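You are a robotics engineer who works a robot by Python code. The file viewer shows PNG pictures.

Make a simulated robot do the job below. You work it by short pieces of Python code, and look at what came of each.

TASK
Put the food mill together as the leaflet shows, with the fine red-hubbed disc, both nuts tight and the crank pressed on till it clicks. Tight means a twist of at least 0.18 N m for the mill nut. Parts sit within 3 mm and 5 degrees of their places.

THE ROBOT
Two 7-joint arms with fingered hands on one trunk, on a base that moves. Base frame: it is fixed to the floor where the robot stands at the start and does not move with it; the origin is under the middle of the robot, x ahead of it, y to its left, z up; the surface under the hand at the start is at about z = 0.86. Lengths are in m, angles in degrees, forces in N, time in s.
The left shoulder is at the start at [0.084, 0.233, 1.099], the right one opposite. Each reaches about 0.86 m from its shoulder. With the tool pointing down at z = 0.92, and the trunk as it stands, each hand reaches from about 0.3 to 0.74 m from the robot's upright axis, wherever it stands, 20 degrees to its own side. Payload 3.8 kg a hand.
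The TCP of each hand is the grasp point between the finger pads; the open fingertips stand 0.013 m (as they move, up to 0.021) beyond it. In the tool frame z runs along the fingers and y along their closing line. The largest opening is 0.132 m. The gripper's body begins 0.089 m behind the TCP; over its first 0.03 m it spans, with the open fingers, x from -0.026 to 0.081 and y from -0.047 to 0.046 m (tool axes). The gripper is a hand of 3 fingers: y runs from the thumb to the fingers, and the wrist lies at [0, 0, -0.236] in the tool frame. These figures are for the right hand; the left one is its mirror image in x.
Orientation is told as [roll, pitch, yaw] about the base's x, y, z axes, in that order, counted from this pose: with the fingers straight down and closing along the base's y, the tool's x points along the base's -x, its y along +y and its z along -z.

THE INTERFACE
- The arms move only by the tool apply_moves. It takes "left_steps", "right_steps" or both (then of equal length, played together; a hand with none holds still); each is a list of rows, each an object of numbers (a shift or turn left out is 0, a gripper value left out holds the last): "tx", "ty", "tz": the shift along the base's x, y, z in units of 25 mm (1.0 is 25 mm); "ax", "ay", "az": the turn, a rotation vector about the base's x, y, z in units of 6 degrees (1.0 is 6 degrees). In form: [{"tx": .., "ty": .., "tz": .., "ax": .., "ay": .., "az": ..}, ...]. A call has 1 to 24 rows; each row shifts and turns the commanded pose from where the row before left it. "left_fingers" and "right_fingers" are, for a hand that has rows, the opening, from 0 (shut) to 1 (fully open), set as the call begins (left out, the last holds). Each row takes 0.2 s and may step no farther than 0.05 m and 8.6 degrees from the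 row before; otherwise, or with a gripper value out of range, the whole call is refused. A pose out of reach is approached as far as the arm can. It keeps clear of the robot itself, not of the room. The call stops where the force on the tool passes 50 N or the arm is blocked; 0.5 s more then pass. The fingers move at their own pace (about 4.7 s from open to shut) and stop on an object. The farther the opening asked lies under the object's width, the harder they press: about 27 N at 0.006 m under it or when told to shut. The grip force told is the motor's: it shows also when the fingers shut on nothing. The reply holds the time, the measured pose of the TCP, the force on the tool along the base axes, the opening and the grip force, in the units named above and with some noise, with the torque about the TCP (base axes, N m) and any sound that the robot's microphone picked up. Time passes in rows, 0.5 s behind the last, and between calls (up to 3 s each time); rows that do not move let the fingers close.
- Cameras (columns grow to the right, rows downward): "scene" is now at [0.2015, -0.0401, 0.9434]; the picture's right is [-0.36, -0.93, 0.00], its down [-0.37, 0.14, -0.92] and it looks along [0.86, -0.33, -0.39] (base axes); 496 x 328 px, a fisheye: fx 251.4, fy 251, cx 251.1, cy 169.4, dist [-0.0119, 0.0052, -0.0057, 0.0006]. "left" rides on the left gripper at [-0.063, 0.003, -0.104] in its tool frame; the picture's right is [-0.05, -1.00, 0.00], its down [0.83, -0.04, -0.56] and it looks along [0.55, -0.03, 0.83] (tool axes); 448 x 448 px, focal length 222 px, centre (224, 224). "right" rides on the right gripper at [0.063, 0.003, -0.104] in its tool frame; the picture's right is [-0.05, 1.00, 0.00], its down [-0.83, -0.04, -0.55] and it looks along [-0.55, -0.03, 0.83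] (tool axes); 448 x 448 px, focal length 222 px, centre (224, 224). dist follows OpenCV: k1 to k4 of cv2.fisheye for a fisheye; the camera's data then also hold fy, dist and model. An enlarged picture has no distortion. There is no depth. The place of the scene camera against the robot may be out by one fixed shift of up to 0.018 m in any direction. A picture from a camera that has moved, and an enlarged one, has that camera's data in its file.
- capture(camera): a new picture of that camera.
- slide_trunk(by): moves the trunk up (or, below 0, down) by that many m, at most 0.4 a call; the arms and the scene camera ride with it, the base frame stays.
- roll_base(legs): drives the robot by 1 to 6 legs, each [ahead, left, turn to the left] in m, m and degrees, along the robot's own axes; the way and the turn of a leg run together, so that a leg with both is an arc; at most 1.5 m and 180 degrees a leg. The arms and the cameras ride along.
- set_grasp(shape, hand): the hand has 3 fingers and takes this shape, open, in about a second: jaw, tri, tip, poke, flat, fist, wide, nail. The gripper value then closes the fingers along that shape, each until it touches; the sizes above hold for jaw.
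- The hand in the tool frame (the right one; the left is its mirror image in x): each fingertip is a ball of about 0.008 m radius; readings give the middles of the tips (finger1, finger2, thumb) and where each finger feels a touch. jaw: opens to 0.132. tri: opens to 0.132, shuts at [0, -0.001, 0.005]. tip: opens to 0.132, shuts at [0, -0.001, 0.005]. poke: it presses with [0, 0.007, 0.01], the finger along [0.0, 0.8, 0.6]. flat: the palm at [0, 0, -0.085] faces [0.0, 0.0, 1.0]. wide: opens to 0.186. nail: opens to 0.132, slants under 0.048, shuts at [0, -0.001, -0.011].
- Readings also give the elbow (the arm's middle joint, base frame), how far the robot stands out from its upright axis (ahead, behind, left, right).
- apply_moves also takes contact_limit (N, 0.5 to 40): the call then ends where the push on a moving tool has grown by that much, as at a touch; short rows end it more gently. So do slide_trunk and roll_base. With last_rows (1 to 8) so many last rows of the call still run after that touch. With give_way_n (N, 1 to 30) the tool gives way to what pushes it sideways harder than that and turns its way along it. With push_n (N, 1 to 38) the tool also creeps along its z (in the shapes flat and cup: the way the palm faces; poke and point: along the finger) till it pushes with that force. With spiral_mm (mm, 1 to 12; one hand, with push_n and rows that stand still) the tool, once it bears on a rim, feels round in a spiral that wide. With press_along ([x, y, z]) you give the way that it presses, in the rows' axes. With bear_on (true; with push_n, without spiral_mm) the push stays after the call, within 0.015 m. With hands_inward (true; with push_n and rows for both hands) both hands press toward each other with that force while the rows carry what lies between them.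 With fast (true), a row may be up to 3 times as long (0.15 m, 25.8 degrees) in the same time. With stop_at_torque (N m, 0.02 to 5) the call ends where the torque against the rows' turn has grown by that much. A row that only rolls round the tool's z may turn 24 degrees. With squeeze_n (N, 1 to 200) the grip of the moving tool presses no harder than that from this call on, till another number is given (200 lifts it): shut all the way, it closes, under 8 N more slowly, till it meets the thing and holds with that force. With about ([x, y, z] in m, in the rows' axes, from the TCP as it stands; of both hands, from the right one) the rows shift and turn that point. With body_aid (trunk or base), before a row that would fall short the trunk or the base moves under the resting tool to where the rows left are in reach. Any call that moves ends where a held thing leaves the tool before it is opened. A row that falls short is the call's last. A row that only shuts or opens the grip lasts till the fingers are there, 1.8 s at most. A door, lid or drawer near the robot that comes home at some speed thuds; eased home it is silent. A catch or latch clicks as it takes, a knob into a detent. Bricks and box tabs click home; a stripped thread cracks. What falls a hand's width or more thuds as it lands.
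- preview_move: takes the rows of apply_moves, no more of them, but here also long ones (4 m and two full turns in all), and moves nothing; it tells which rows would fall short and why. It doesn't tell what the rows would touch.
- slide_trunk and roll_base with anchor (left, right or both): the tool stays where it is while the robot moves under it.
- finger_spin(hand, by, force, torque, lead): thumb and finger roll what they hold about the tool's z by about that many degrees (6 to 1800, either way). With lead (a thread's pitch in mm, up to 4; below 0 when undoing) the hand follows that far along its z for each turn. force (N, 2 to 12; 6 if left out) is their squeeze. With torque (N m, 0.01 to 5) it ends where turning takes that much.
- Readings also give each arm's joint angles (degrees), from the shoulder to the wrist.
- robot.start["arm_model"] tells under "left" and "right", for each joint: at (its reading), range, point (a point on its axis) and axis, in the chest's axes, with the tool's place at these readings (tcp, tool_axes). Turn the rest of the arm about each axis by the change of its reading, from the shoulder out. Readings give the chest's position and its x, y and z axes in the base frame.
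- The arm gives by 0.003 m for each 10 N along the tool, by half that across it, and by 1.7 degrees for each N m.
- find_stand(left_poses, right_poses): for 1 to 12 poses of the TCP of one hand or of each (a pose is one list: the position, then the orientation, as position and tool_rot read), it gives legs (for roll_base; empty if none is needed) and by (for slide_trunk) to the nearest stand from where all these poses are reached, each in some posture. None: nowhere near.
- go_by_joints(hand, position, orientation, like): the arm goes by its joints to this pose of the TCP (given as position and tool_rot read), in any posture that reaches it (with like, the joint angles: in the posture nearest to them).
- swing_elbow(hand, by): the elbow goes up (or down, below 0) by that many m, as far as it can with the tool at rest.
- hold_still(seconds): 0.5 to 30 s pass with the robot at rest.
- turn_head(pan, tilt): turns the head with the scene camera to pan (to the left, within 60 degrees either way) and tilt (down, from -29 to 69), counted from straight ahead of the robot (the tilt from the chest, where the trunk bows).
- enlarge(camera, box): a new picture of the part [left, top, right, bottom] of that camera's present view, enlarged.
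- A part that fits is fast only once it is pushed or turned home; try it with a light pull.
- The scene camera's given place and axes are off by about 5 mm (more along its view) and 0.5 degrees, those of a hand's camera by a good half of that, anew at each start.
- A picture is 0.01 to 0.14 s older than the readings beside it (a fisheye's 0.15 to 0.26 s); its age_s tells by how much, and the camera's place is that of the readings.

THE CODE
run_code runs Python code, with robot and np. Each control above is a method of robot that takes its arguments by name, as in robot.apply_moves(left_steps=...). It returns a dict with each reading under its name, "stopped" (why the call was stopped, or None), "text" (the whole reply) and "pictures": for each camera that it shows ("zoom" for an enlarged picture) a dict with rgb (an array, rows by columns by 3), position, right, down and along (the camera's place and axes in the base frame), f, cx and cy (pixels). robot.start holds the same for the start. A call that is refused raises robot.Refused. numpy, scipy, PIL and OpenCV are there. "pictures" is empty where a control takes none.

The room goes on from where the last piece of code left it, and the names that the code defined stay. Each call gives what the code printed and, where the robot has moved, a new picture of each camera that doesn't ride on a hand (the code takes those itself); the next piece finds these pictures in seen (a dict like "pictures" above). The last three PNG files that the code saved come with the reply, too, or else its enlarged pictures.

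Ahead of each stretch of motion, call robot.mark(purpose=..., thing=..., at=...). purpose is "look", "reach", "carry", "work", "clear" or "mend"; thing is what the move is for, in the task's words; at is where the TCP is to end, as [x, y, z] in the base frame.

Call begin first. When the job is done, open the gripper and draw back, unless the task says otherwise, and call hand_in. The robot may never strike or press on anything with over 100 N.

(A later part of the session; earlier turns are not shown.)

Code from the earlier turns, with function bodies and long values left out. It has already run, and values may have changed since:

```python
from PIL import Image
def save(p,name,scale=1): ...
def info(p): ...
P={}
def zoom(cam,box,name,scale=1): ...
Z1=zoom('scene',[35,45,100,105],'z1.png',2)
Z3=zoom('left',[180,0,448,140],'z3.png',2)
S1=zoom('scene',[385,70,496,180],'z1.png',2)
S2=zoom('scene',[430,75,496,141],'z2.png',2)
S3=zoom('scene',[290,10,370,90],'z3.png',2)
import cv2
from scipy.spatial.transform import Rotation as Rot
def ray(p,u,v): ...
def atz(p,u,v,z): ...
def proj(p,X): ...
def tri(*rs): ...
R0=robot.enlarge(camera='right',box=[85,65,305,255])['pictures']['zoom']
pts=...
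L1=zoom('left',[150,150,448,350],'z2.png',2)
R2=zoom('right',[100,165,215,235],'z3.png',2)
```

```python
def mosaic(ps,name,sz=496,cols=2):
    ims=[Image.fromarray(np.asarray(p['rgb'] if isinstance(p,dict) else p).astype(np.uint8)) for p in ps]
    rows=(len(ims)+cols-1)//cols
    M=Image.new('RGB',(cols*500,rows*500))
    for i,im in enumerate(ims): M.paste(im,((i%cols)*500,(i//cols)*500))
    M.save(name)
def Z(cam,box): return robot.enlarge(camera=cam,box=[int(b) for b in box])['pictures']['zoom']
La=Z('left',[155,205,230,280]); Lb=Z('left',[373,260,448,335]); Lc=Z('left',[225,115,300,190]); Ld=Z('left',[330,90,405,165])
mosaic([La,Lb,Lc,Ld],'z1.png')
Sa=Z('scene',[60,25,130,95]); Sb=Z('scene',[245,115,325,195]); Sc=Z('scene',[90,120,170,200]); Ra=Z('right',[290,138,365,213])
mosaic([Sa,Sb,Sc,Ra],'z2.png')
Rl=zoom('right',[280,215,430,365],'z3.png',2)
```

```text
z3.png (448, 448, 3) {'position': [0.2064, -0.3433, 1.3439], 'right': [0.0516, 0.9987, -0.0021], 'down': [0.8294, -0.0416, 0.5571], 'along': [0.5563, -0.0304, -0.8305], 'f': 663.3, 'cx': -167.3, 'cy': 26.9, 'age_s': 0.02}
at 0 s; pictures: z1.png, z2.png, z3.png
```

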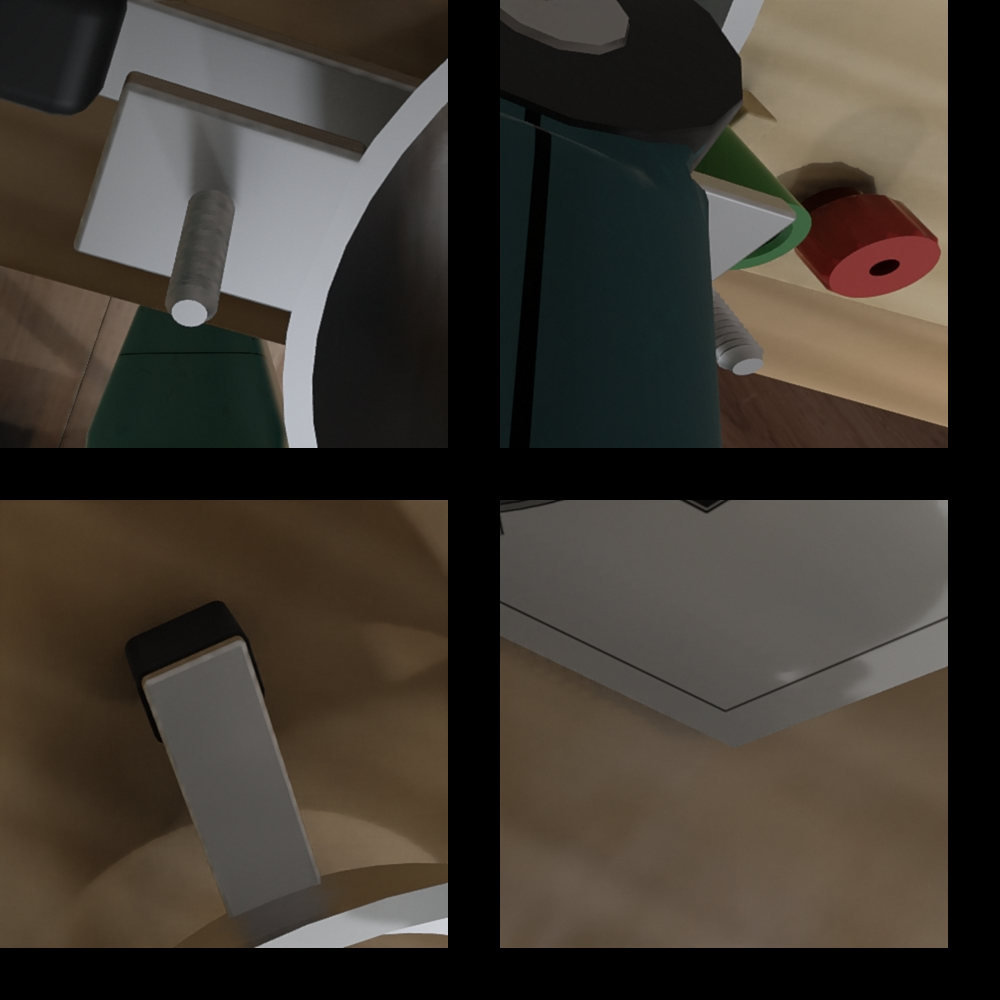

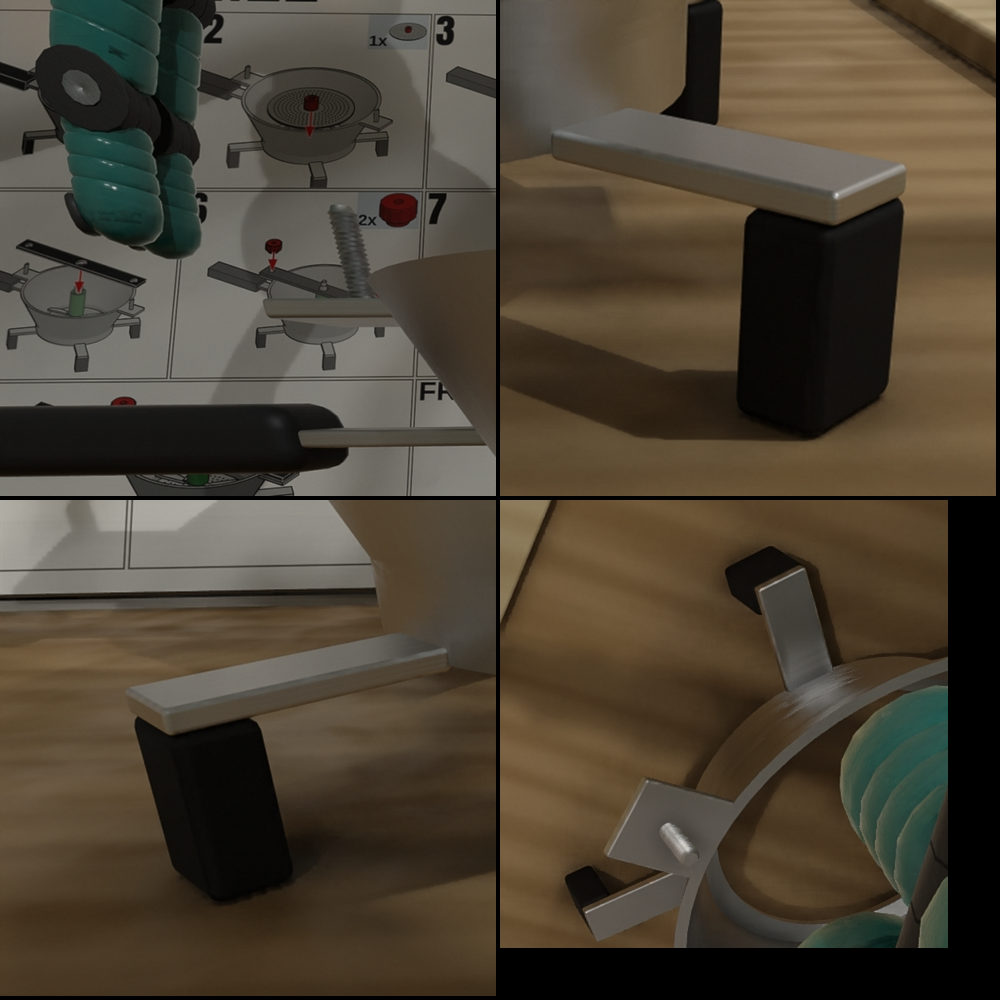

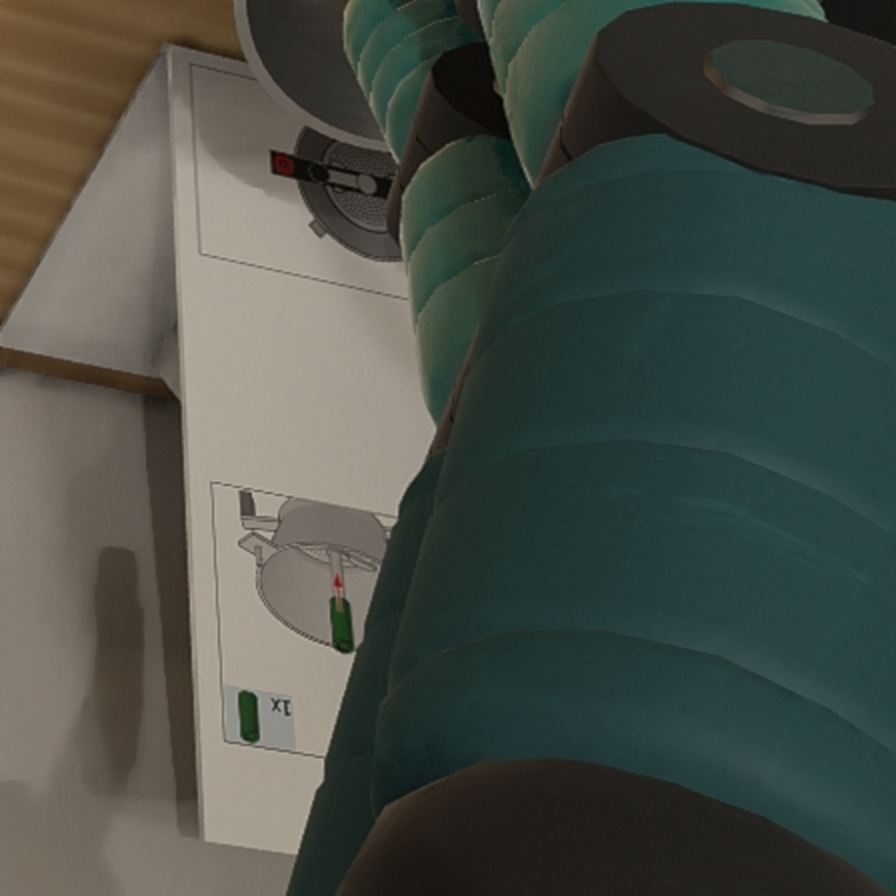

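```python
from scipy.optimize import least_squares
OBS=[]
def meta(p): return {k:v for k,v in p.items() if k!='rgb'}
def ob(name,cam,p,u,v,s=1.0): OBS.append((name,cam,meta(p),u,v,s))
CAL={c:np.zeros(6) for c in ['scene','left','right']}
def cor(p,cam,cal=None):
    c=CAL[cam] if cal is None else cal
    R=np.array([p['right'],p['down'],p['along']],float).T
    R2=R@Rot.from_rotvec(c[3:]).as_matrix()
    q=dict(p); q['position']=np.array(p['position'])+R@c[:3]; q['right'],q['down'],q['along']=R2.T
    return q
for k,(a,b) in pts.items():
    s=1 if k in('sleeve top','nut1 top','hub top','shaft top') else 3
    ob(k,'right',R0,a[0]/2,a[1]/2,s); ob(k,'scene',S1,b[0]/2,b[1]/2,s)
ob('nut1 top','left',Lb,385,267)
ob('studR','left',Lb,246,367); ob('studR','right',Ra,190,360); ob('studR','scene',S3,373/2,341/2)
ob('studL','left',La,189,313); ob('studL','scene',Sa,339,206)
ob('legR a','right',Ra,259,88); ob('legR a','scene',Sb,405,166)
ob('legR b','right',Ra,305,68); ob('legR b','scene',Sb,335,194)
ob('earR far','left',Lb,296,218); ob('earR far','right',Ra,107,356)
ob('earR near','right',Ra,147,280); ob('earR near','scene',S3,549/2,562/2)
ob('leaf c','left',Ld,226,211); ob('leaf c','right',Rl,191/2,65/2)
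ob('leaf nut','left',Z3,616/2,284/2); ob('leaf nut','right',Rl,283/2,163/2)
Sq=Z('scene',[120,0,250,60])
ob('leaf 4br','scene',Sq,901/2,523/2); ob('leaf 4br','right',Rl,211/2,483/2)
ob('leaf 4tr','scene',Sq,894/2,232/2); ob('leaf 4tr','right',Rl,225/2,741/2)
PT={}
def ba(verbose=True,extra=None):
    names=sorted({o[0] for o in OBS if sum(1 for q in OBS if q[0]==o[0])>1})
    obs=[o for o in OBS if o[0] in names]
    X0=[tri(*[ray(cor(o[2],o[1]),o[3],o[4]) for o in obs if o[0]==n])[0] for n in names]
    cams=['scene','left','right']
    sig={'scene':[.01,.01,.012]+[np.radians(.5)]*3,'left':[.003,.003,.004]+[np.radians(.3)]*3,'right':[.003,.003,.004]+[np.radians(.3)]*3}
    def res(x):
        r=[]; X={n:x[18+3*i:21+3*i] for i,n in enumerate(names)}
        for n,c,p,u,v,s in obs:
            i=cams.index(c); o,d=ray(cor(p,c,x[6*i:6*i+6]),u,v)
            w=X[n]-o; sg=np.hypot(np.linalg.norm(w)*0.7*s/p['f'],0.0003)
            r+=list(np.cross(w,d)/sg)
        for i,c in enumerate(cams): r+=list(x[6*i:6*i+6]/sig[c])
        if extra: r+=list(extra(X))
        return np.array(r)
    x0=np.concatenate([CAL[c] for c in cams]+X0)
    s=least_squares(res,x0,x_scale=0.001,loss='soft_l1')
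    cov=np.linalg.inv(s.jac.T@s.jac); sd=np.sqrt(np.diag(cov))
    for i,c in enumerate(cams):
        CAL[c]=s.x[6*i:6*i+6]
        if verbose: print(c,(CAL[c][:3]*1000).round(1),np.degrees(CAL[c][3:]).round(2),'sd',(sd[6*i:6*i+3]*1000).round(1))
    for i,n in enumerate(names):
        PT[n]=s.x[18+3*i:21+3*i]
        e=[np.linalg.norm(np.cross(PT[n]-ray(cor(o[2],o[1]),o[3],o[4])[0],ray(cor(o[2],o[1]),o[3],o[4])[1])) for o in obs if o[0]==n]
        if verbose is True or (verbose and n in verbose): print(n,PT[n],'sd',(sd[18+3*i:21+3*i]*1000).round(1),'err',(np.array(e)*1000).round(1))
ba()
def ortho(p,cam,z,cx,cy,half,n=900):
    # image up = +x, image right = -y
    q=cor(p,cam); t=(np.arange(n)+.5)/n*2*half-half
    X=np.stack([cx-t[:,None]+0*t[None,:],cy-t[None,:]+0*t[:,None],np.full((n,n),z)],-1)
    uv=proj(q,X).astype(np.float32)-0.5
    return cv2.remap(np.asarray(p['rgb']).astype(np.uint8),uv[...,0],uv[...,1],cv2.INTER_CUBIC)
d=PT['studL']-PT['studR']; print('studs',np.linalg.norm(d),np.degrees(np.arctan2(d[0],d[1])),(PT['studL']+PT['studR'])/2)
```

```text
scene [-10.3   5.7   5. ] [ 0.41 -0.09  0.24] sd [3.  4.  3.1]
left [ 0.3  0.7 -0.7] [-0.12 -0.11  0.06] sd [2.6 2.9 2.9]
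right [-0.2 -0.1  0.3] [ 0.07 -0.04 -0.21] sd [2.7 2.6 3.4]
board corner [ 0.3171 -0.1998  0.8671] sd [3.2 3.4 4.1] err [0. 0.]
crank hub top [ 0.3642 -0.3638  0.8869] sd [3.4 3.9 4.4] err [1.2 0.7]
earR far [ 0.4102 -0.1931  0.9581] sd [2.6 2.5 3.3] err [0.  0.1]
earR near [ 0.3842 -0.1848  0.9579] sd [2.6 2.5 3.3] err [0. 0.]
hub top [ 0.3171 -0.5057  0.8885] sd [3.1 4.3 4.4] err [0.1 0.1]
knob top [ 0.3472 -0.4187  0.9161] sd [3.3 4.1 4.4] err [0.8 0.6]
leaf 4br [ 0.6218 -0.1628  1.0221] sd [3.4 2.5 3.4] err [0.1 0.1]
leaf 4tr [ 0.6622 -0.1757  1.0966] sd [3.7 2.6 3.3] err [0.1 0.2]
leaf c [ 0.5385 -0.1352  0.8705] sd [2.9 2.7 4.1] err [0.1 0.2]
leaf nut [ 0.5691 -0.1021  0.9021] sd [3.  2.7 4. ] err [0.2 0.3]
legR a [ 0.3476 -0.1303  0.8877] sd [2.8 2.7 3.7] err [0.2 0.1]
legR b [ 0.3412 -0.1168  0.8879] sd [2.8 2.8 3.8] err [0.3 0.1]
nut1 top [ 0.308  -0.3275  0.887 ] sd [2.9 3.1 3.9] err [0.4 0.2 0.1]
shaft top [ 0.4097 -0.5622  0.9633] sd [3.2 4.8 4.3] err [0.1 0.1]
sleeve top [ 0.3491 -0.253   0.9124] sd [2.8 2.8 3.7] err [0. 0.]
studL [0.4645 0.019  0.9774] sd [3.  2.8 3.5] err [0. 0.]
studR [ 0.4019 -0.1751  0.9784] sd [2.6 2.5 3.2] err [0.2 0.3 0.1]
studs 0.20399527649702287 17.875621252315888 [ 0.4332 -0.0781  0.9779]
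at 0 s; pictures: 027_zoom.png
```

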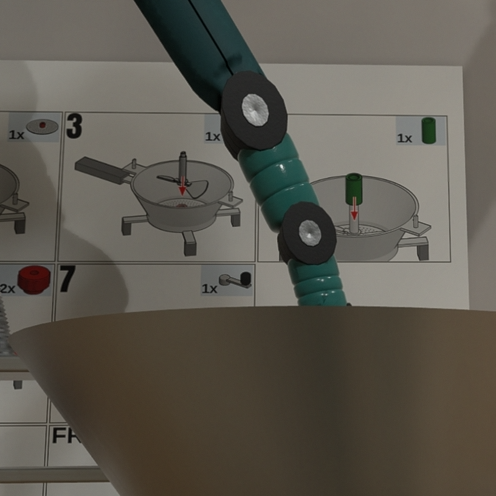

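```python
zb=0.869
Image.fromarray(ortho(R0,'right',zb,0.39,-0.42,0.25,1000)).save('z1.png')
q=cor(R2,'right')
for n,(u,v) in {'barhole a':(118,485),'barhole m':(447,553),'barhole b':(764,616),'c1':(69,441),'c2':(812,593),'c3':(800,655)}.items(): print(n,atz(q,u/2,v/2,zb+0.005))
print('nut2',atz(q,703/2,493/2,0.887),atz(q,662/2,490/2,0.887),atz(q,746/2,490/2,0.887))
print('hub',atz(q,332/2,33/2,0.8885),atz(q,403/2,33/2,0.8885),'hole',atz(q,351/2,33/2,0.8885),atz(q,382/2,33/2,0.8885))
print('blade',atz(q,72/2,355/2,0.885),atz(q,412/2,410/2,0.885))
def upright(p,cam,X,half,n=500):
    q=cor(p,cam); X=np.array(X,float); a=X-q['position']; a[2]=0; a/=np.linalg.norm(a); r=np.cross(a,[0,0,1])
    t=(np.arange(n)+.5)/n*2*half-half
    G=X+t[None,:,None]*r-t[:,None,None]*np.array([0,0,1.])
    uv=proj(q,G).astype(np.float32)-0.5
    return cv2.remap(np.asarray(p['rgb']).astype(np.uint8),uv[...,0],uv[...,1],cv2.INTER_CUBIC)
def at(n,z): return [PT[n][0],PT[n][1],z]
mosaic([upright(S2,'scene',at('shaft top',0.92),0.0625),upright(S2,'scene',at('hub top',0.88),0.025),upright(S2,'scene',at('nut1 top',0.88),0.025),upright(S1,'scene',at('sleeve top',0.89),0.025)],'z2.png')
mosaic([upright(S3,'scene',at('studR',0.965),0.025),upright(S2,'scene',at('crank hub top',0.88),0.025),upright(S2,'scene',at('knob top',0.895),0.025),ortho(L1,'left',0.889,0.433,-0.078,0.1,500)],'z3.png')
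```

```text
barhole a [ 0.4524 -0.6205  0.874 ]
barhole m [ 0.4814 -0.5239  0.874 ]
barhole b [ 0.5098 -0.4262  0.874 ]
c1 [ 0.4367 -0.6306  0.874 ]
c2 [ 0.5017 -0.4098  0.874 ]
c3 [ 0.5256 -0.4161  0.874 ]
nut2 [ 0.4565 -0.4372  0.887 ] [ 0.4549 -0.4494  0.887 ] [ 0.456  -0.4242  0.887 ]
hub [ 0.317  -0.5143  0.8885] [ 0.3179 -0.496   0.8885] hole [ 0.3172 -0.5094  0.8885] [ 0.3176 -0.5015  0.8885]
blade [ 0.4039 -0.6136  0.885 ] [ 0.4259 -0.5194  0.885 ]
at 0 s; pictures: z1.png, z2.png, z3.png
```

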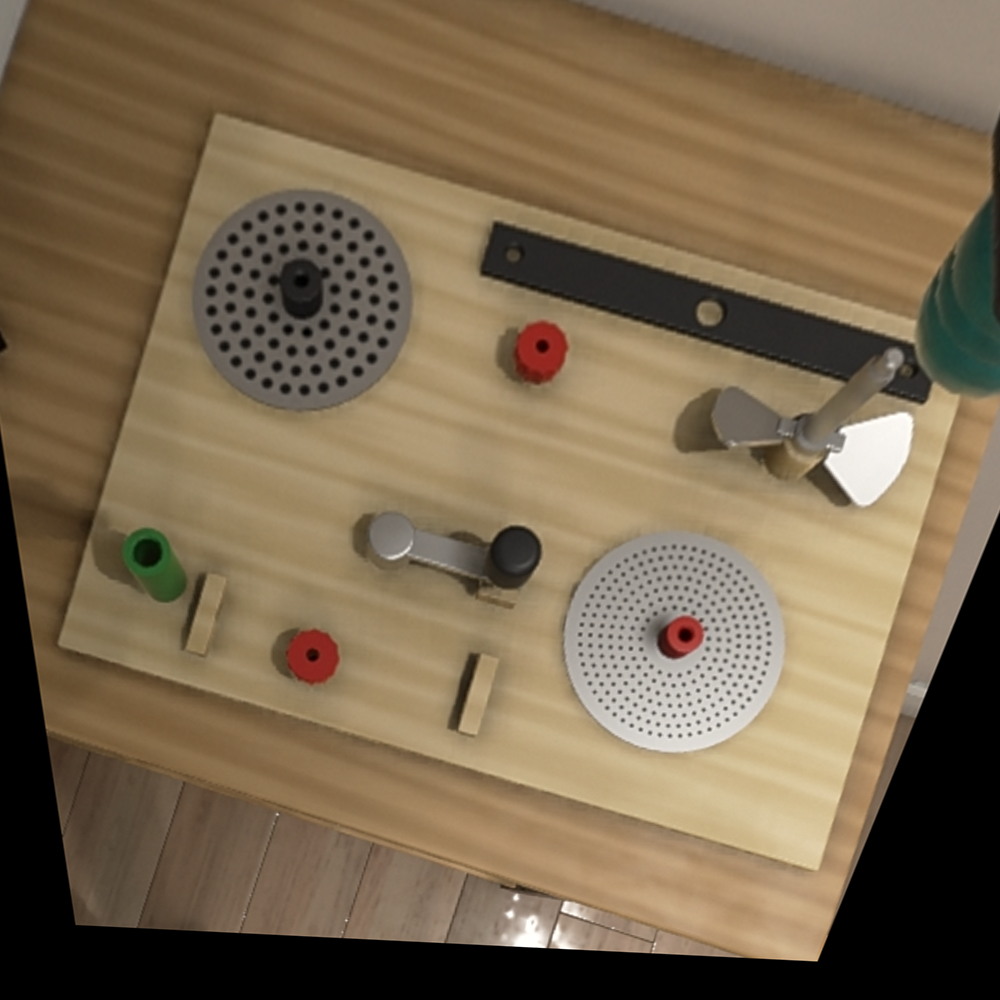

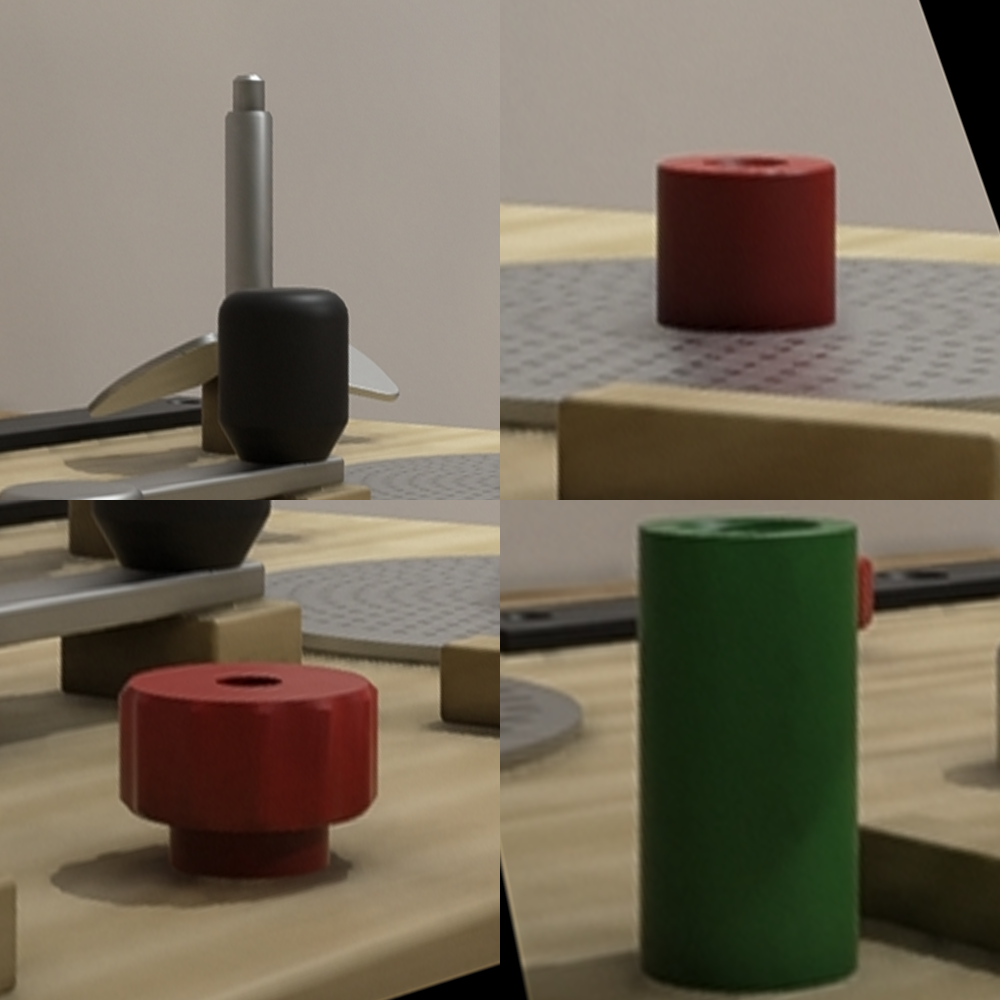

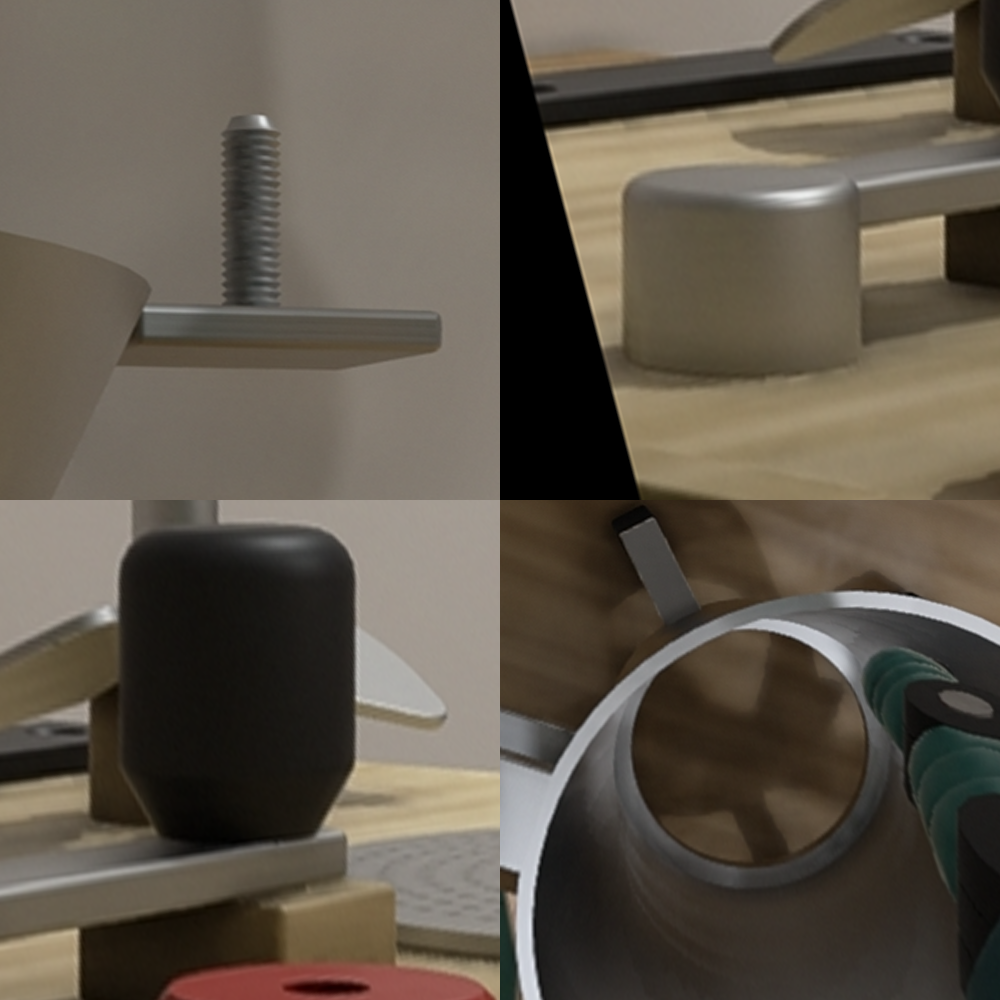

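```python
q=cor(P['right'],'right')
for uv in [(700,240),(770,130),(840,30),(0,215),(175,262)]: print('floor edge',atz(q,uv[0]/2,uv[1]/2,0))
q=cor(P['left'],'left')
for uv in [(120,322),(350,392),(335,447),(215,412)]: print('handle',atz(q,uv[0]/2,uv[1]/2,0.945))
TH=np.radians(17.5); U=np.array([np.sin(TH),np.cos(TH),0]); V=np.array([np.cos(TH),-np.sin(TH),0]); C=(PT['studL']+PT['studR'])/2
def onplane(q,u,v,X,n):
    o,d=ray(q,u,v); return o+d*((np.array(X)-o)@n)/(d@n)
q=cor(Z1,'scene')
for uv in [(150,706),(200,832),(900,700),(900,822)]:
    X=onplane(q,uv[0]/2,uv[1]/2,C-0.012*V,V); print('handle side',X,(X-C)@U)
R00=np.array([[-1,0,0],[0,1,0],[0,0,-1.]])
def rpy(a): return Rot.from_euler('xyz',a,degrees=True)
ST=dict(robot.start)
CMD={h:(np.array(ST[h+'_position']),rpy(ST[h+'_tool_rot'])) for h in['left','right']}
def rows_from(poses,p0,r0):
    out=[]
    for p,r in poses:
        d=(p-p0)/0.025; a=np.degrees((r*r0.inv()).as_rotvec())/6
        out.append(dict(zip(['tx','ty','tz','ax','ay','az'],[float(x) for x in list(d)+list(a)]))); p0,r0=p,r
    return out
def path(h,way,ori=None,n=None,step=0.03,ease=True,turn=(0,1),start=None):
    p0,r0=start or CMD[h]; r1=r0 if ori is None else (ori if isinstance(ori,Rot) else rpy(ori))
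    W=np.array([p0]+[np.array(w,float) for w in way])
    if len(W)>2:
        D=[W[0]]
        for i in range(1,len(W)-1):
            a,b,c=W[i-1],W[i],W[i+1]; la,lc=np.linalg.norm(a-b),np.linalg.norm(c-b)
            k=min(0.04,la*0.45,lc*0.45); A=b+(a-b)/la*k; B=b+(c-b)/lc*k
            for t in np.linspace(0,1,9): D.append((1-t)**2*A+2*t*(1-t)*b+t*t*B)
        W=np.array(D+[W[-1]])
    s=np.r_[0,np.cumsum(np.linalg.norm(np.diff(W,axis=0),axis=1))]; L=s[-1]
    rv=(r1*r0.inv()).as_rotvec(); ang=np.degrees(np.linalg.norm(rv))/(turn[1]-turn[0])
    if n is None: n=int(min(24,max(1,np.ceil(L/step),np.ceil(ang/6))))
    t=np.arange(1,n+1)/n
    if ease: t=0.5*t+0.5*(0.5-0.5*np.cos(np.pi*t))
    poses=[(np.array([np.interp(x*L,s,W[:,k]) for k in range(3)]) if L>0 else W[-1],Rot.from_rotvec(rv*np.clip((x-turn[0])/(turn[1]-turn[0]),0,1))*r0) for x in t]
    return rows_from(poses,p0,r0)
YAW=72.5
RL=Rot.from_rotvec(-V*np.radians(25))*rpy([0,0,YAW]); print('left axes',(RL.as_matrix()@R00).T)
PL=C+U*0.19; PL[2]=1.02
ls=path('left',[[0.50,0.0,1.04],PL],RL,n=16,turn=(0.15,1))
rs=path('right',[[0.317,-0.5057,0.96]],[0,0,YAW],n=16)
print(robot.preview_move(left_steps=ls,right_steps=rs)['text'])
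print(robot.find_stand(right_poses=[[0.317,-0.506,0.885,0,0,YAW],[0.41,-0.562,0.95,0,0,YAW],[0.41,-0.562,1.07,0,0,YAW],[0.481,-0.524,0.87,0,0,YAW],[0.349,-0.253,0.9,0,0,YAW],[0.433,-0.078,0.9,0,0,YAW],[0.433,-0.078,1.08,0,0,YAW],[0.4645,0.019,0.97,0,0,YAW],[0.308,-0.3275,0.88,0,0,YAW]])['text'])
```

```text
floor edge [ 0.445   0.3361 -0.    ]
floor edge [0.2025 0.4416 0.    ]
floor edge [0.0256 0.533  0.    ]
floor edge [ 0.291  -1.5673  0.    ]
floor edge [ 0.4312 -1.1399  0.    ]
handle [0.5164 0.1057 0.945 ]
handle [0.4945 0.0309 0.945 ]
handle [0.4698 0.0385 0.945 ]
handle [0.4833 0.0822 0.945 ]
handle side [0.4827 0.1189 0.9347] 0.20269789680697642
handle side [0.483  0.1197 0.9198] 0.2036153268197416
handle side [0.4557 0.0332 0.935 ] 0.11287840634903036
handle side [0.457  0.0373 0.9202] 0.11717758255811712
left axes [[-0.2725 -0.8644  0.4226]
 [-0.9537  0.3007  0.    ]
 [-0.1271 -0.4031 -0.9063]]
every row is in reach
left fingertips at the last pose, as now bent (base frame): [[0.423, 0.134, 1.011], [0.417, 0.114, 1.021], [0.562, 0.079, 1.016]]
right fingertips at the last pose, as now bent (base frame): [[0.243, -0.495, 0.954], [0.25, -0.472, 0.954], [0.389, -0.528, 0.956]]
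legs: [[0.075, 0.075, 0.0]]
by: 0.0
at 0 s; pictures: scene
```

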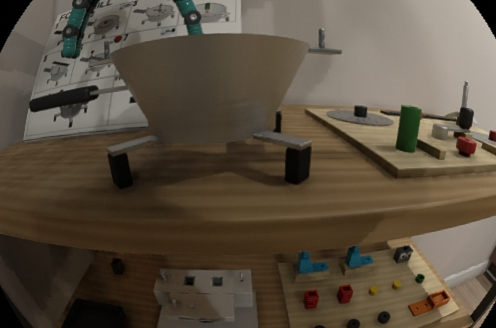

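```python
Rw=zoom('right',[268,0,448,180],'z1.png',2)
Lw=zoom('left',[0,190,200,390],'z2.png',2)
Sw=zoom('scene',[0,100,130,328],'z3.png',2)
for ps in [[0.317,-0.506,0.885],[0.41,-0.562,0.95],[0.41,-0.562,1.07],[0.481,-0.524,0.87],[0.349,-0.253,0.9],[0.433,-0.078,0.9],[0.433,-0.078,1.08],[0.4645,0.019,0.97],[0.4645,0.019,1.02],[0.308,-0.3275,0.88]]:
    r=robot.preview_move(right_steps=path('right',[[0.317,-0.5057,1.0]],[0,0,YAW],n=6)+path('right',[ps],n=6,start=(np.array([0.317,-0.5057,1.0]),rpy([0,0,YAW]))))
    print(ps,r['text'].split('right fingertips')[0], robot.find_stand(right_poses=[ps+[0,0,YAW]])['text'].replace('\n',' '))
print(r.keys())
```

```text
z1.png (448, 448, 3) {'position': [0.2064, -0.3433, 1.3439], 'right': [0.0516, 0.9987, -0.0021], 'down': [0.8294, -0.0416, 0.5571], 'along': [0.5563, -0.0304, -0.8305], 'f': 552.8, 'cx': -109.5, 'cy': 557.5, 'age_s': 0.02}
z2.png (448, 448, 3) {'position': [0.5702, -0.0009, 1.0902], 'right': [0.0558, -0.9984, -0.0009], 'down': [-0.8295, -0.0469, 0.5565], 'along': [-0.5557, -0.0303, -0.8308], 'f': 497.5, 'cx': 501.8, 'cy': 76.2, 'age_s': 0.038}
z3.png (496, 496, 3) {'position': [0.2015, -0.0401, 0.9434], 'right': [-0.3567, -0.9342, 0.0], 'down': [-0.3679, 0.1405, -0.9192], 'along': [0.8587, -0.3279, -0.3938], 'f': 190.0, 'cx': 407.3, 'cy': 88.3, 'age_s': 0.203}
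[0.317, -0.506, 0.885] every row is in reach
 legs: [] by: 0.0
[0.41, -0.562, 0.95] every row is in reach
 legs: [] by: 0.0
[0.41, -0.562, 1.07] every row is in reach
 legs: [[0.075, 0.0, 0.0]] by: 0.0
[0.481, -0.524, 0.87] every row is in reach
 legs: [] by: 0.0
[0.349, -0.253, 0.9] every row is in reach
 legs: [] by: 0.0
[0.433, -0.078, 0.9] every row is in reach
 legs: [] by: 0.0
[0.433, -0.078, 1.08] every row is in reach
 legs: [] by: 0.0
[0.4645, 0.019, 0.97] right hand would fall short: row 11, 12 (row 11: the arm would meet the other arm; short by 0.009 m and 0.0 degrees; the last pose is in reach with the trunk moved by -0.2 m; with body_aid the robot looks for a place from which the rows are in reach)
 legs: [[0.075, 0.0, 0.0]] by: 0.0
[0.4645, 0.019, 1.02] right hand would fall short: row 11, 12 (row 11: the arm would meet the other arm; short by 0.009 m and 0.0 degrees; the last pose is in reach with the trunk moved by -0.2 m; with body_aid the robot looks for a place from which the rows are in reach)
 legs: [[0.075, 0.0, 0.0]] by: 0.0
[0.308, -0.3275, 0.88] every row is in reach
 legs: [] by: 0.0
dict_keys(['stopped', 'text', 'every row is in reach', 'right fingertips at the last pose, as now bent (base frame)', 'pictures'])
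at 0 s; pictures: scene, z1.png, z2.png, z3.png
```

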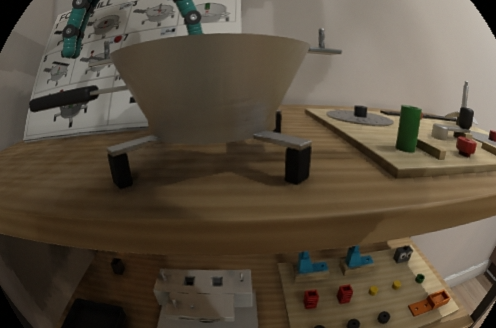

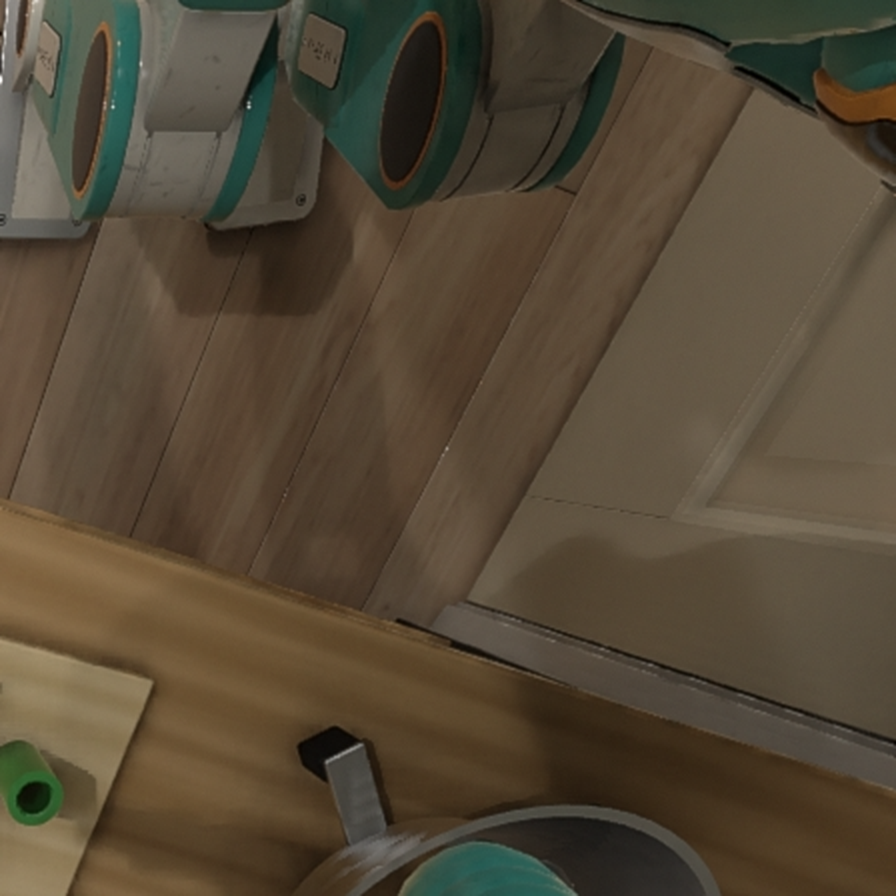

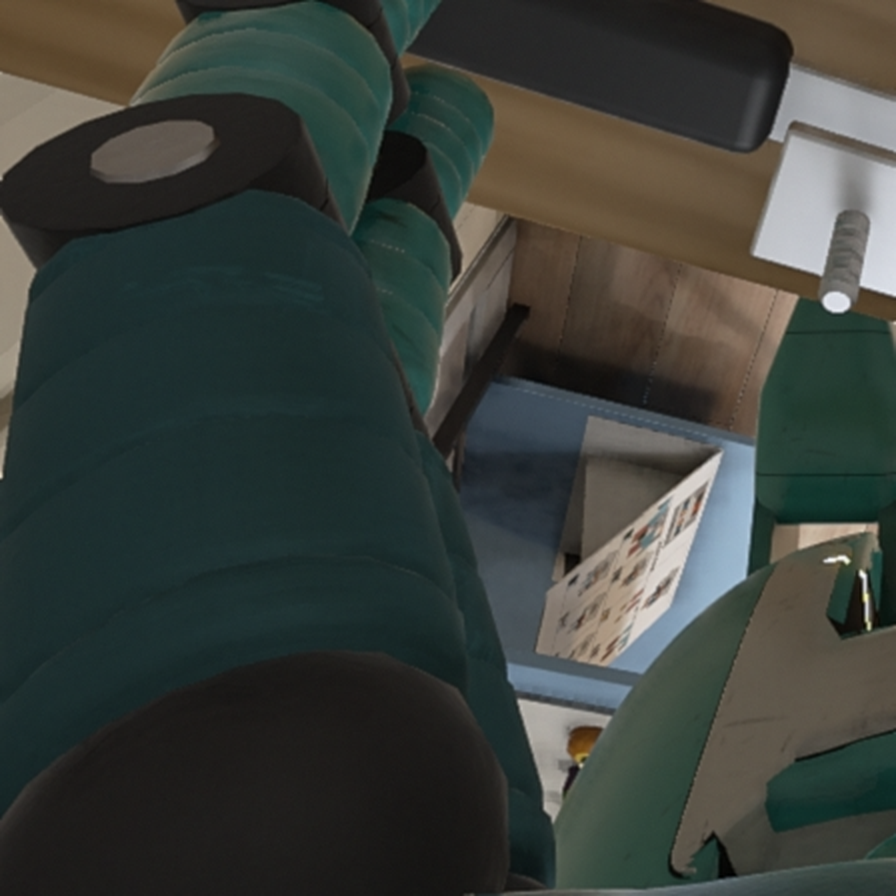

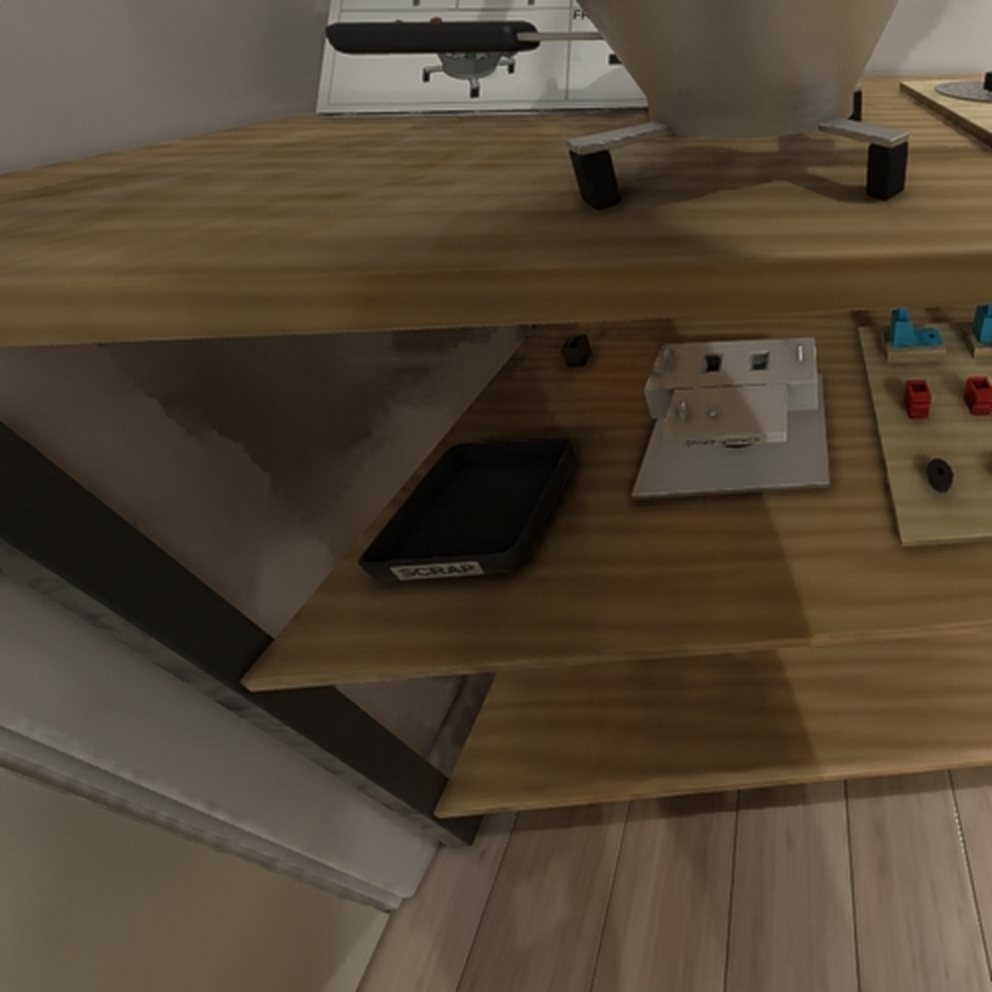

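```python
def uvz(X): X=np.array(X); return np.array([(X-C)@U,(X-C)@V,X[2]]).round(4)
q=cor(Rw,'right')
for uv in [(470,598),(750,92),(445,608)]: print('door floor',uvz(atz(q,uv[0]/2,uv[1]/2,0.005)))
q=cor(Sw,'scene')
for uv in [(0,175),(300,115),(0,283)]: print('table',uvz(atz(q,uv[0]/2,uv[1]/2,0.859)))
for uv in [(388,913),(470,843),(402,905)]: print('floor',uvz(atz(q,uv[0]/2,uv[1]/2,0.0)))
print('elbow',uvz(ST['left_elbow']),'shoulder',uvz([0.084,0.233,1.099]))
AM=robot.start['arm_model']
def fk(h,qq,st=None):
    st=st or ST; m=AM[h]; T=np.eye(4); ps=[]
    for i in range(7):
        p=np.array(m['point'][i]); ps.append(T[:3,:3]@p+T[:3,3])
        R=Rot.from_rotvec(np.array(m['axis'][i])*np.radians(qq[i]-m['at'][i])).as_matrix()
        A=np.eye(4);A[:3,:3]=R;A[:3,3]=p-R@p;T=T@A
    Cx=np.array(st['chest axes']).T; c=np.array(st['chest position'])
    return c+Cx@(T[:3,:3]@np.array(m['tcp'])+T[:3,3]),Cx@T[:3,:3]@np.array(m['tool_axes']).T,[c+Cx@p for p in ps]
def ik(h,p,r,q0):
    rg=np.array(AM[h]['range']); Rt=r.as_matrix()@R00; q0=np.clip(q0,rg[:,0]+.1,rg[:,1]-.1)
    def f(x):
        a,b,_=fk(h,x); return np.r_[(a-p)*1000,np.degrees(Rot.from_matrix(b@Rt.T).as_rotvec())*3,(x-q0)*0.03]
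    s=least_squares(f,q0,bounds=(rg[:,0],rg[:,1])); return s.x,np.linalg.norm(s.fun[:6])
for tilt,tv,u,z in [(25,0,.19,1.02),(25,0,.18,.93),(0,0,.19,1.02),(15,0,.18,1.0),(15,0,.18,.93),(15,30,.18,.93),(10,45,.18,.93)]:
    r=Rot.from_rotvec(-V*np.radians(tilt))*Rot.from_rotvec(-U*np.radians(tv))*rpy([0,0,YAW]); p=C+U*u;p[2]=z
    x,e=ik('left',p,r,ST['left_joint angles']); ps=fk('left',x)[2]
    print(tilt,tv,u,z,x.round(0),round(e,2),'elbow',uvz(ps[3]),'wrist',uvz(ps[5]))
```

```text
door floor [ 0.4622 -0.1302  0.005 ]
door floor [ 0.4599 -0.5597  0.005 ]
door floor [ 0.4414 -0.1142  0.005 ]
table [ 0.4078 -0.0127  0.859 ]
table [0.408  0.1249 0.859 ]
table [ 0.231  -0.1154  0.859 ]
floor [ 0.4602 -0.1265  0.    ]
floor [ 0.3979 -0.0905 -0.    ]
floor [ 0.4483 -0.123   0.    ]
elbow [ 0.3202 -0.1436  1.1932] shoulder [ 0.1916 -0.4266  1.099 ]
25 0 0.19 1.02 [124.  70. -78.  96. -53.  81.  37.] 0.03 elbow [ 0.4466 -0.2516  1.1943] wrist [0.29   0.     1.2342]
25 0 0.18 0.93 [115.  68. -81. 102. -59.  71.  37.] 0.03 elbow [ 0.4526 -0.2439  1.1573] wrist [0.28   0.     1.1442]
0 0 0.19 1.02 [133.  59. -83.  97. -67.  93.  49.] 0.03 elbow [ 0.3978 -0.2133  1.2285] wrist [0.1901 0.     1.2564]
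15 0 0.18 1.0 [126.  65. -80.  99. -60.  83.  44.] 0.03 elbow [ 0.4285 -0.2316  1.2016] wrist [0.2413 0.     1.2283]
15 0 0.18 0.93 [119.  65. -82. 103. -67.  76.  45.] 0.04 elbow [ 0.4361 -0.2266  1.1694] wrist [0.2413 0.     1.1583]
15 30 0.18 0.93 [ 100.   74.  -62.  130. -105.   66.   71.] 0.07 elbow [ 0.4824 -0.2829  1.1154] wrist [ 0.2331 -0.1181  1.1278]
10 45 0.18 0.93 [  76.   63.  -40.  141. -132.   84.   73.] 0.07 elbow [ 0.4719 -0.281   1.0086] wrist [ 0.2092 -0.1671  1.0947]
at 0 s; pictures: none, as the robot has not moved
```

```python
def W(u,v,z): X=C+U*u+V*v; X[2]=z; return X
def upd(r,show=('right',)):
    global ST
    for k,v in r.items():
        if k!='pictures': ST[k]=v
    for h in ['left','right']: CMD[h]=(np.array(ST[h+'_position']),rpy(ST[h+'_tool_rot']))
    skip=('trunk','robot x','stands','chest','head')+tuple(h+'_' for h in ['left','right'] if h not in show)
    print('\n'.join(l for l in r['text'].split('\n') if not l.startswith(skip)))
    return r
def go(way,ori=None,n=None,step=0.03,ease=True,turn=(0,1),h='right',**kw):
    return upd(robot.apply_moves(**{h+'_steps':path(h,way,ori,n,step,ease,turn)},**kw),(h,))
def tool(h='right'): return np.array(ST[h+'_position']),rpy(ST[h+'_tool_rot']).as_matrix()@R00
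PL=W(0.225,0.06,1.11)
x=np.array(ST['left_joint angles'])
for t in np.linspace(0.2,1,5):
    x,e=ik('left',CMD['left'][0]*(1-t)+PL*t,rpy([0,0,57.5*t]),x); el=uvz(fk('left',x)[2][3]); print(el,e)
    assert el[0]<0.37
ls=path('left',[PL],[0,0,57.5],n=15)
PR=PT['hub top']+V*0.002; PR[2]=0.945
rs=path('right',[PR],[0,0,YAW],n=15)
t=robot.preview_move(left_steps=ls,right_steps=rs)['text']; print(t)
if t.startswith('every row'):
    robot.mark(purpose='reach',thing='fine red-hubbed disc',at=[float(v) for v in (PR[0],PR[1],0.886)])
    r=upd(robot.apply_moves(left_steps=ls,right_steps=rs,right_fingers=0.27),('left','right'))
    print(r['pictures'].keys(),uvz(ST['left_elbow']),ST['chest position'])
    A1=robot.capture(camera='right')['pictures']['right']; B1=robot.capture(camera='left')['pictures']['left']
    save(A1,'z1.png',2); save(B1,'z2.png',2)
```

```text
[ 0.3316 -0.1543  1.2037] 0.0027980549973770775
[ 0.3419 -0.1649  1.2159] 0.0025255058119794407
[ 0.3494 -0.1749  1.2274] 0.0023837975452640934
[ 0.3541 -0.1836  1.2383] 0.002435396324307
[ 0.3556 -0.1907  1.2486] 0.0027937117333853676
every row is in reach
left fingertips at the last pose, as now bent (base frame): [[0.503, 0.169, 1.105], [0.49, 0.149, 1.105], [0.622, 0.079, 1.106]]
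right fingertips at the last pose, as now bent (base frame): [[0.245, -0.496, 0.939], [0.252, -0.473, 0.939], [0.391, -0.529, 0.941]]
t: 3.5
left_position: [0.5581, 0.1181, 1.1111]
left_tool_rot: [0.1, -0.2, 57.5]
left_force: [-0.3, -0.3, -0.2]
left_wrist_torque: [0.0, -0.02, 0.03]
left_gripper_width: 0.1321
left_finger_force: 0.1
left_shape: jaw
left_fingertips: [[-0.0118, 0.0733, 0.0047], [0.0121, 0.0741, 0.0051], [0.0002, -0.0745, 0.0044]]
left_joint angles: [140.4, 51.3, -83.8, 67.9, -65.5, 105.4, 17.1]
left_elbow: [0.3547, 0.3157, 1.2581]
right_position: [0.3193, -0.5068, 0.9434]
right_tool_rot: [-0.3, -0.2, 72.4]
right_force: [0.4, -0.1, 0.6]
right_wrist_torque: [0.0, 0.04, 0.01]
right_gripper_width: 0.0359
right_finger_force: 0.0
right_shape: jaw
right_fingertips: [[0.0124, 0.0263, 0.0047], [-0.0115, 0.0262, 0.0055], [-0.0006, -0.027, 0.0044]]
right_joint angles: [90.4, 132.8, -71.6, 118.1, -67.0, 79.1, 26.1]
right_elbow: [0.0237, -0.5236, 1.2213]
left joints allow a turn about the tool's z of: [190.0, -160.0]
right joints allow a turn about the tool's z of: [150.0, -200.0]
dict_keys([]) [ 0.3519 -0.1933  1.2581] [0.0378, -0.0002, 1.0858]
at 4 s; pictures: scene, z1.png, z2.png
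```

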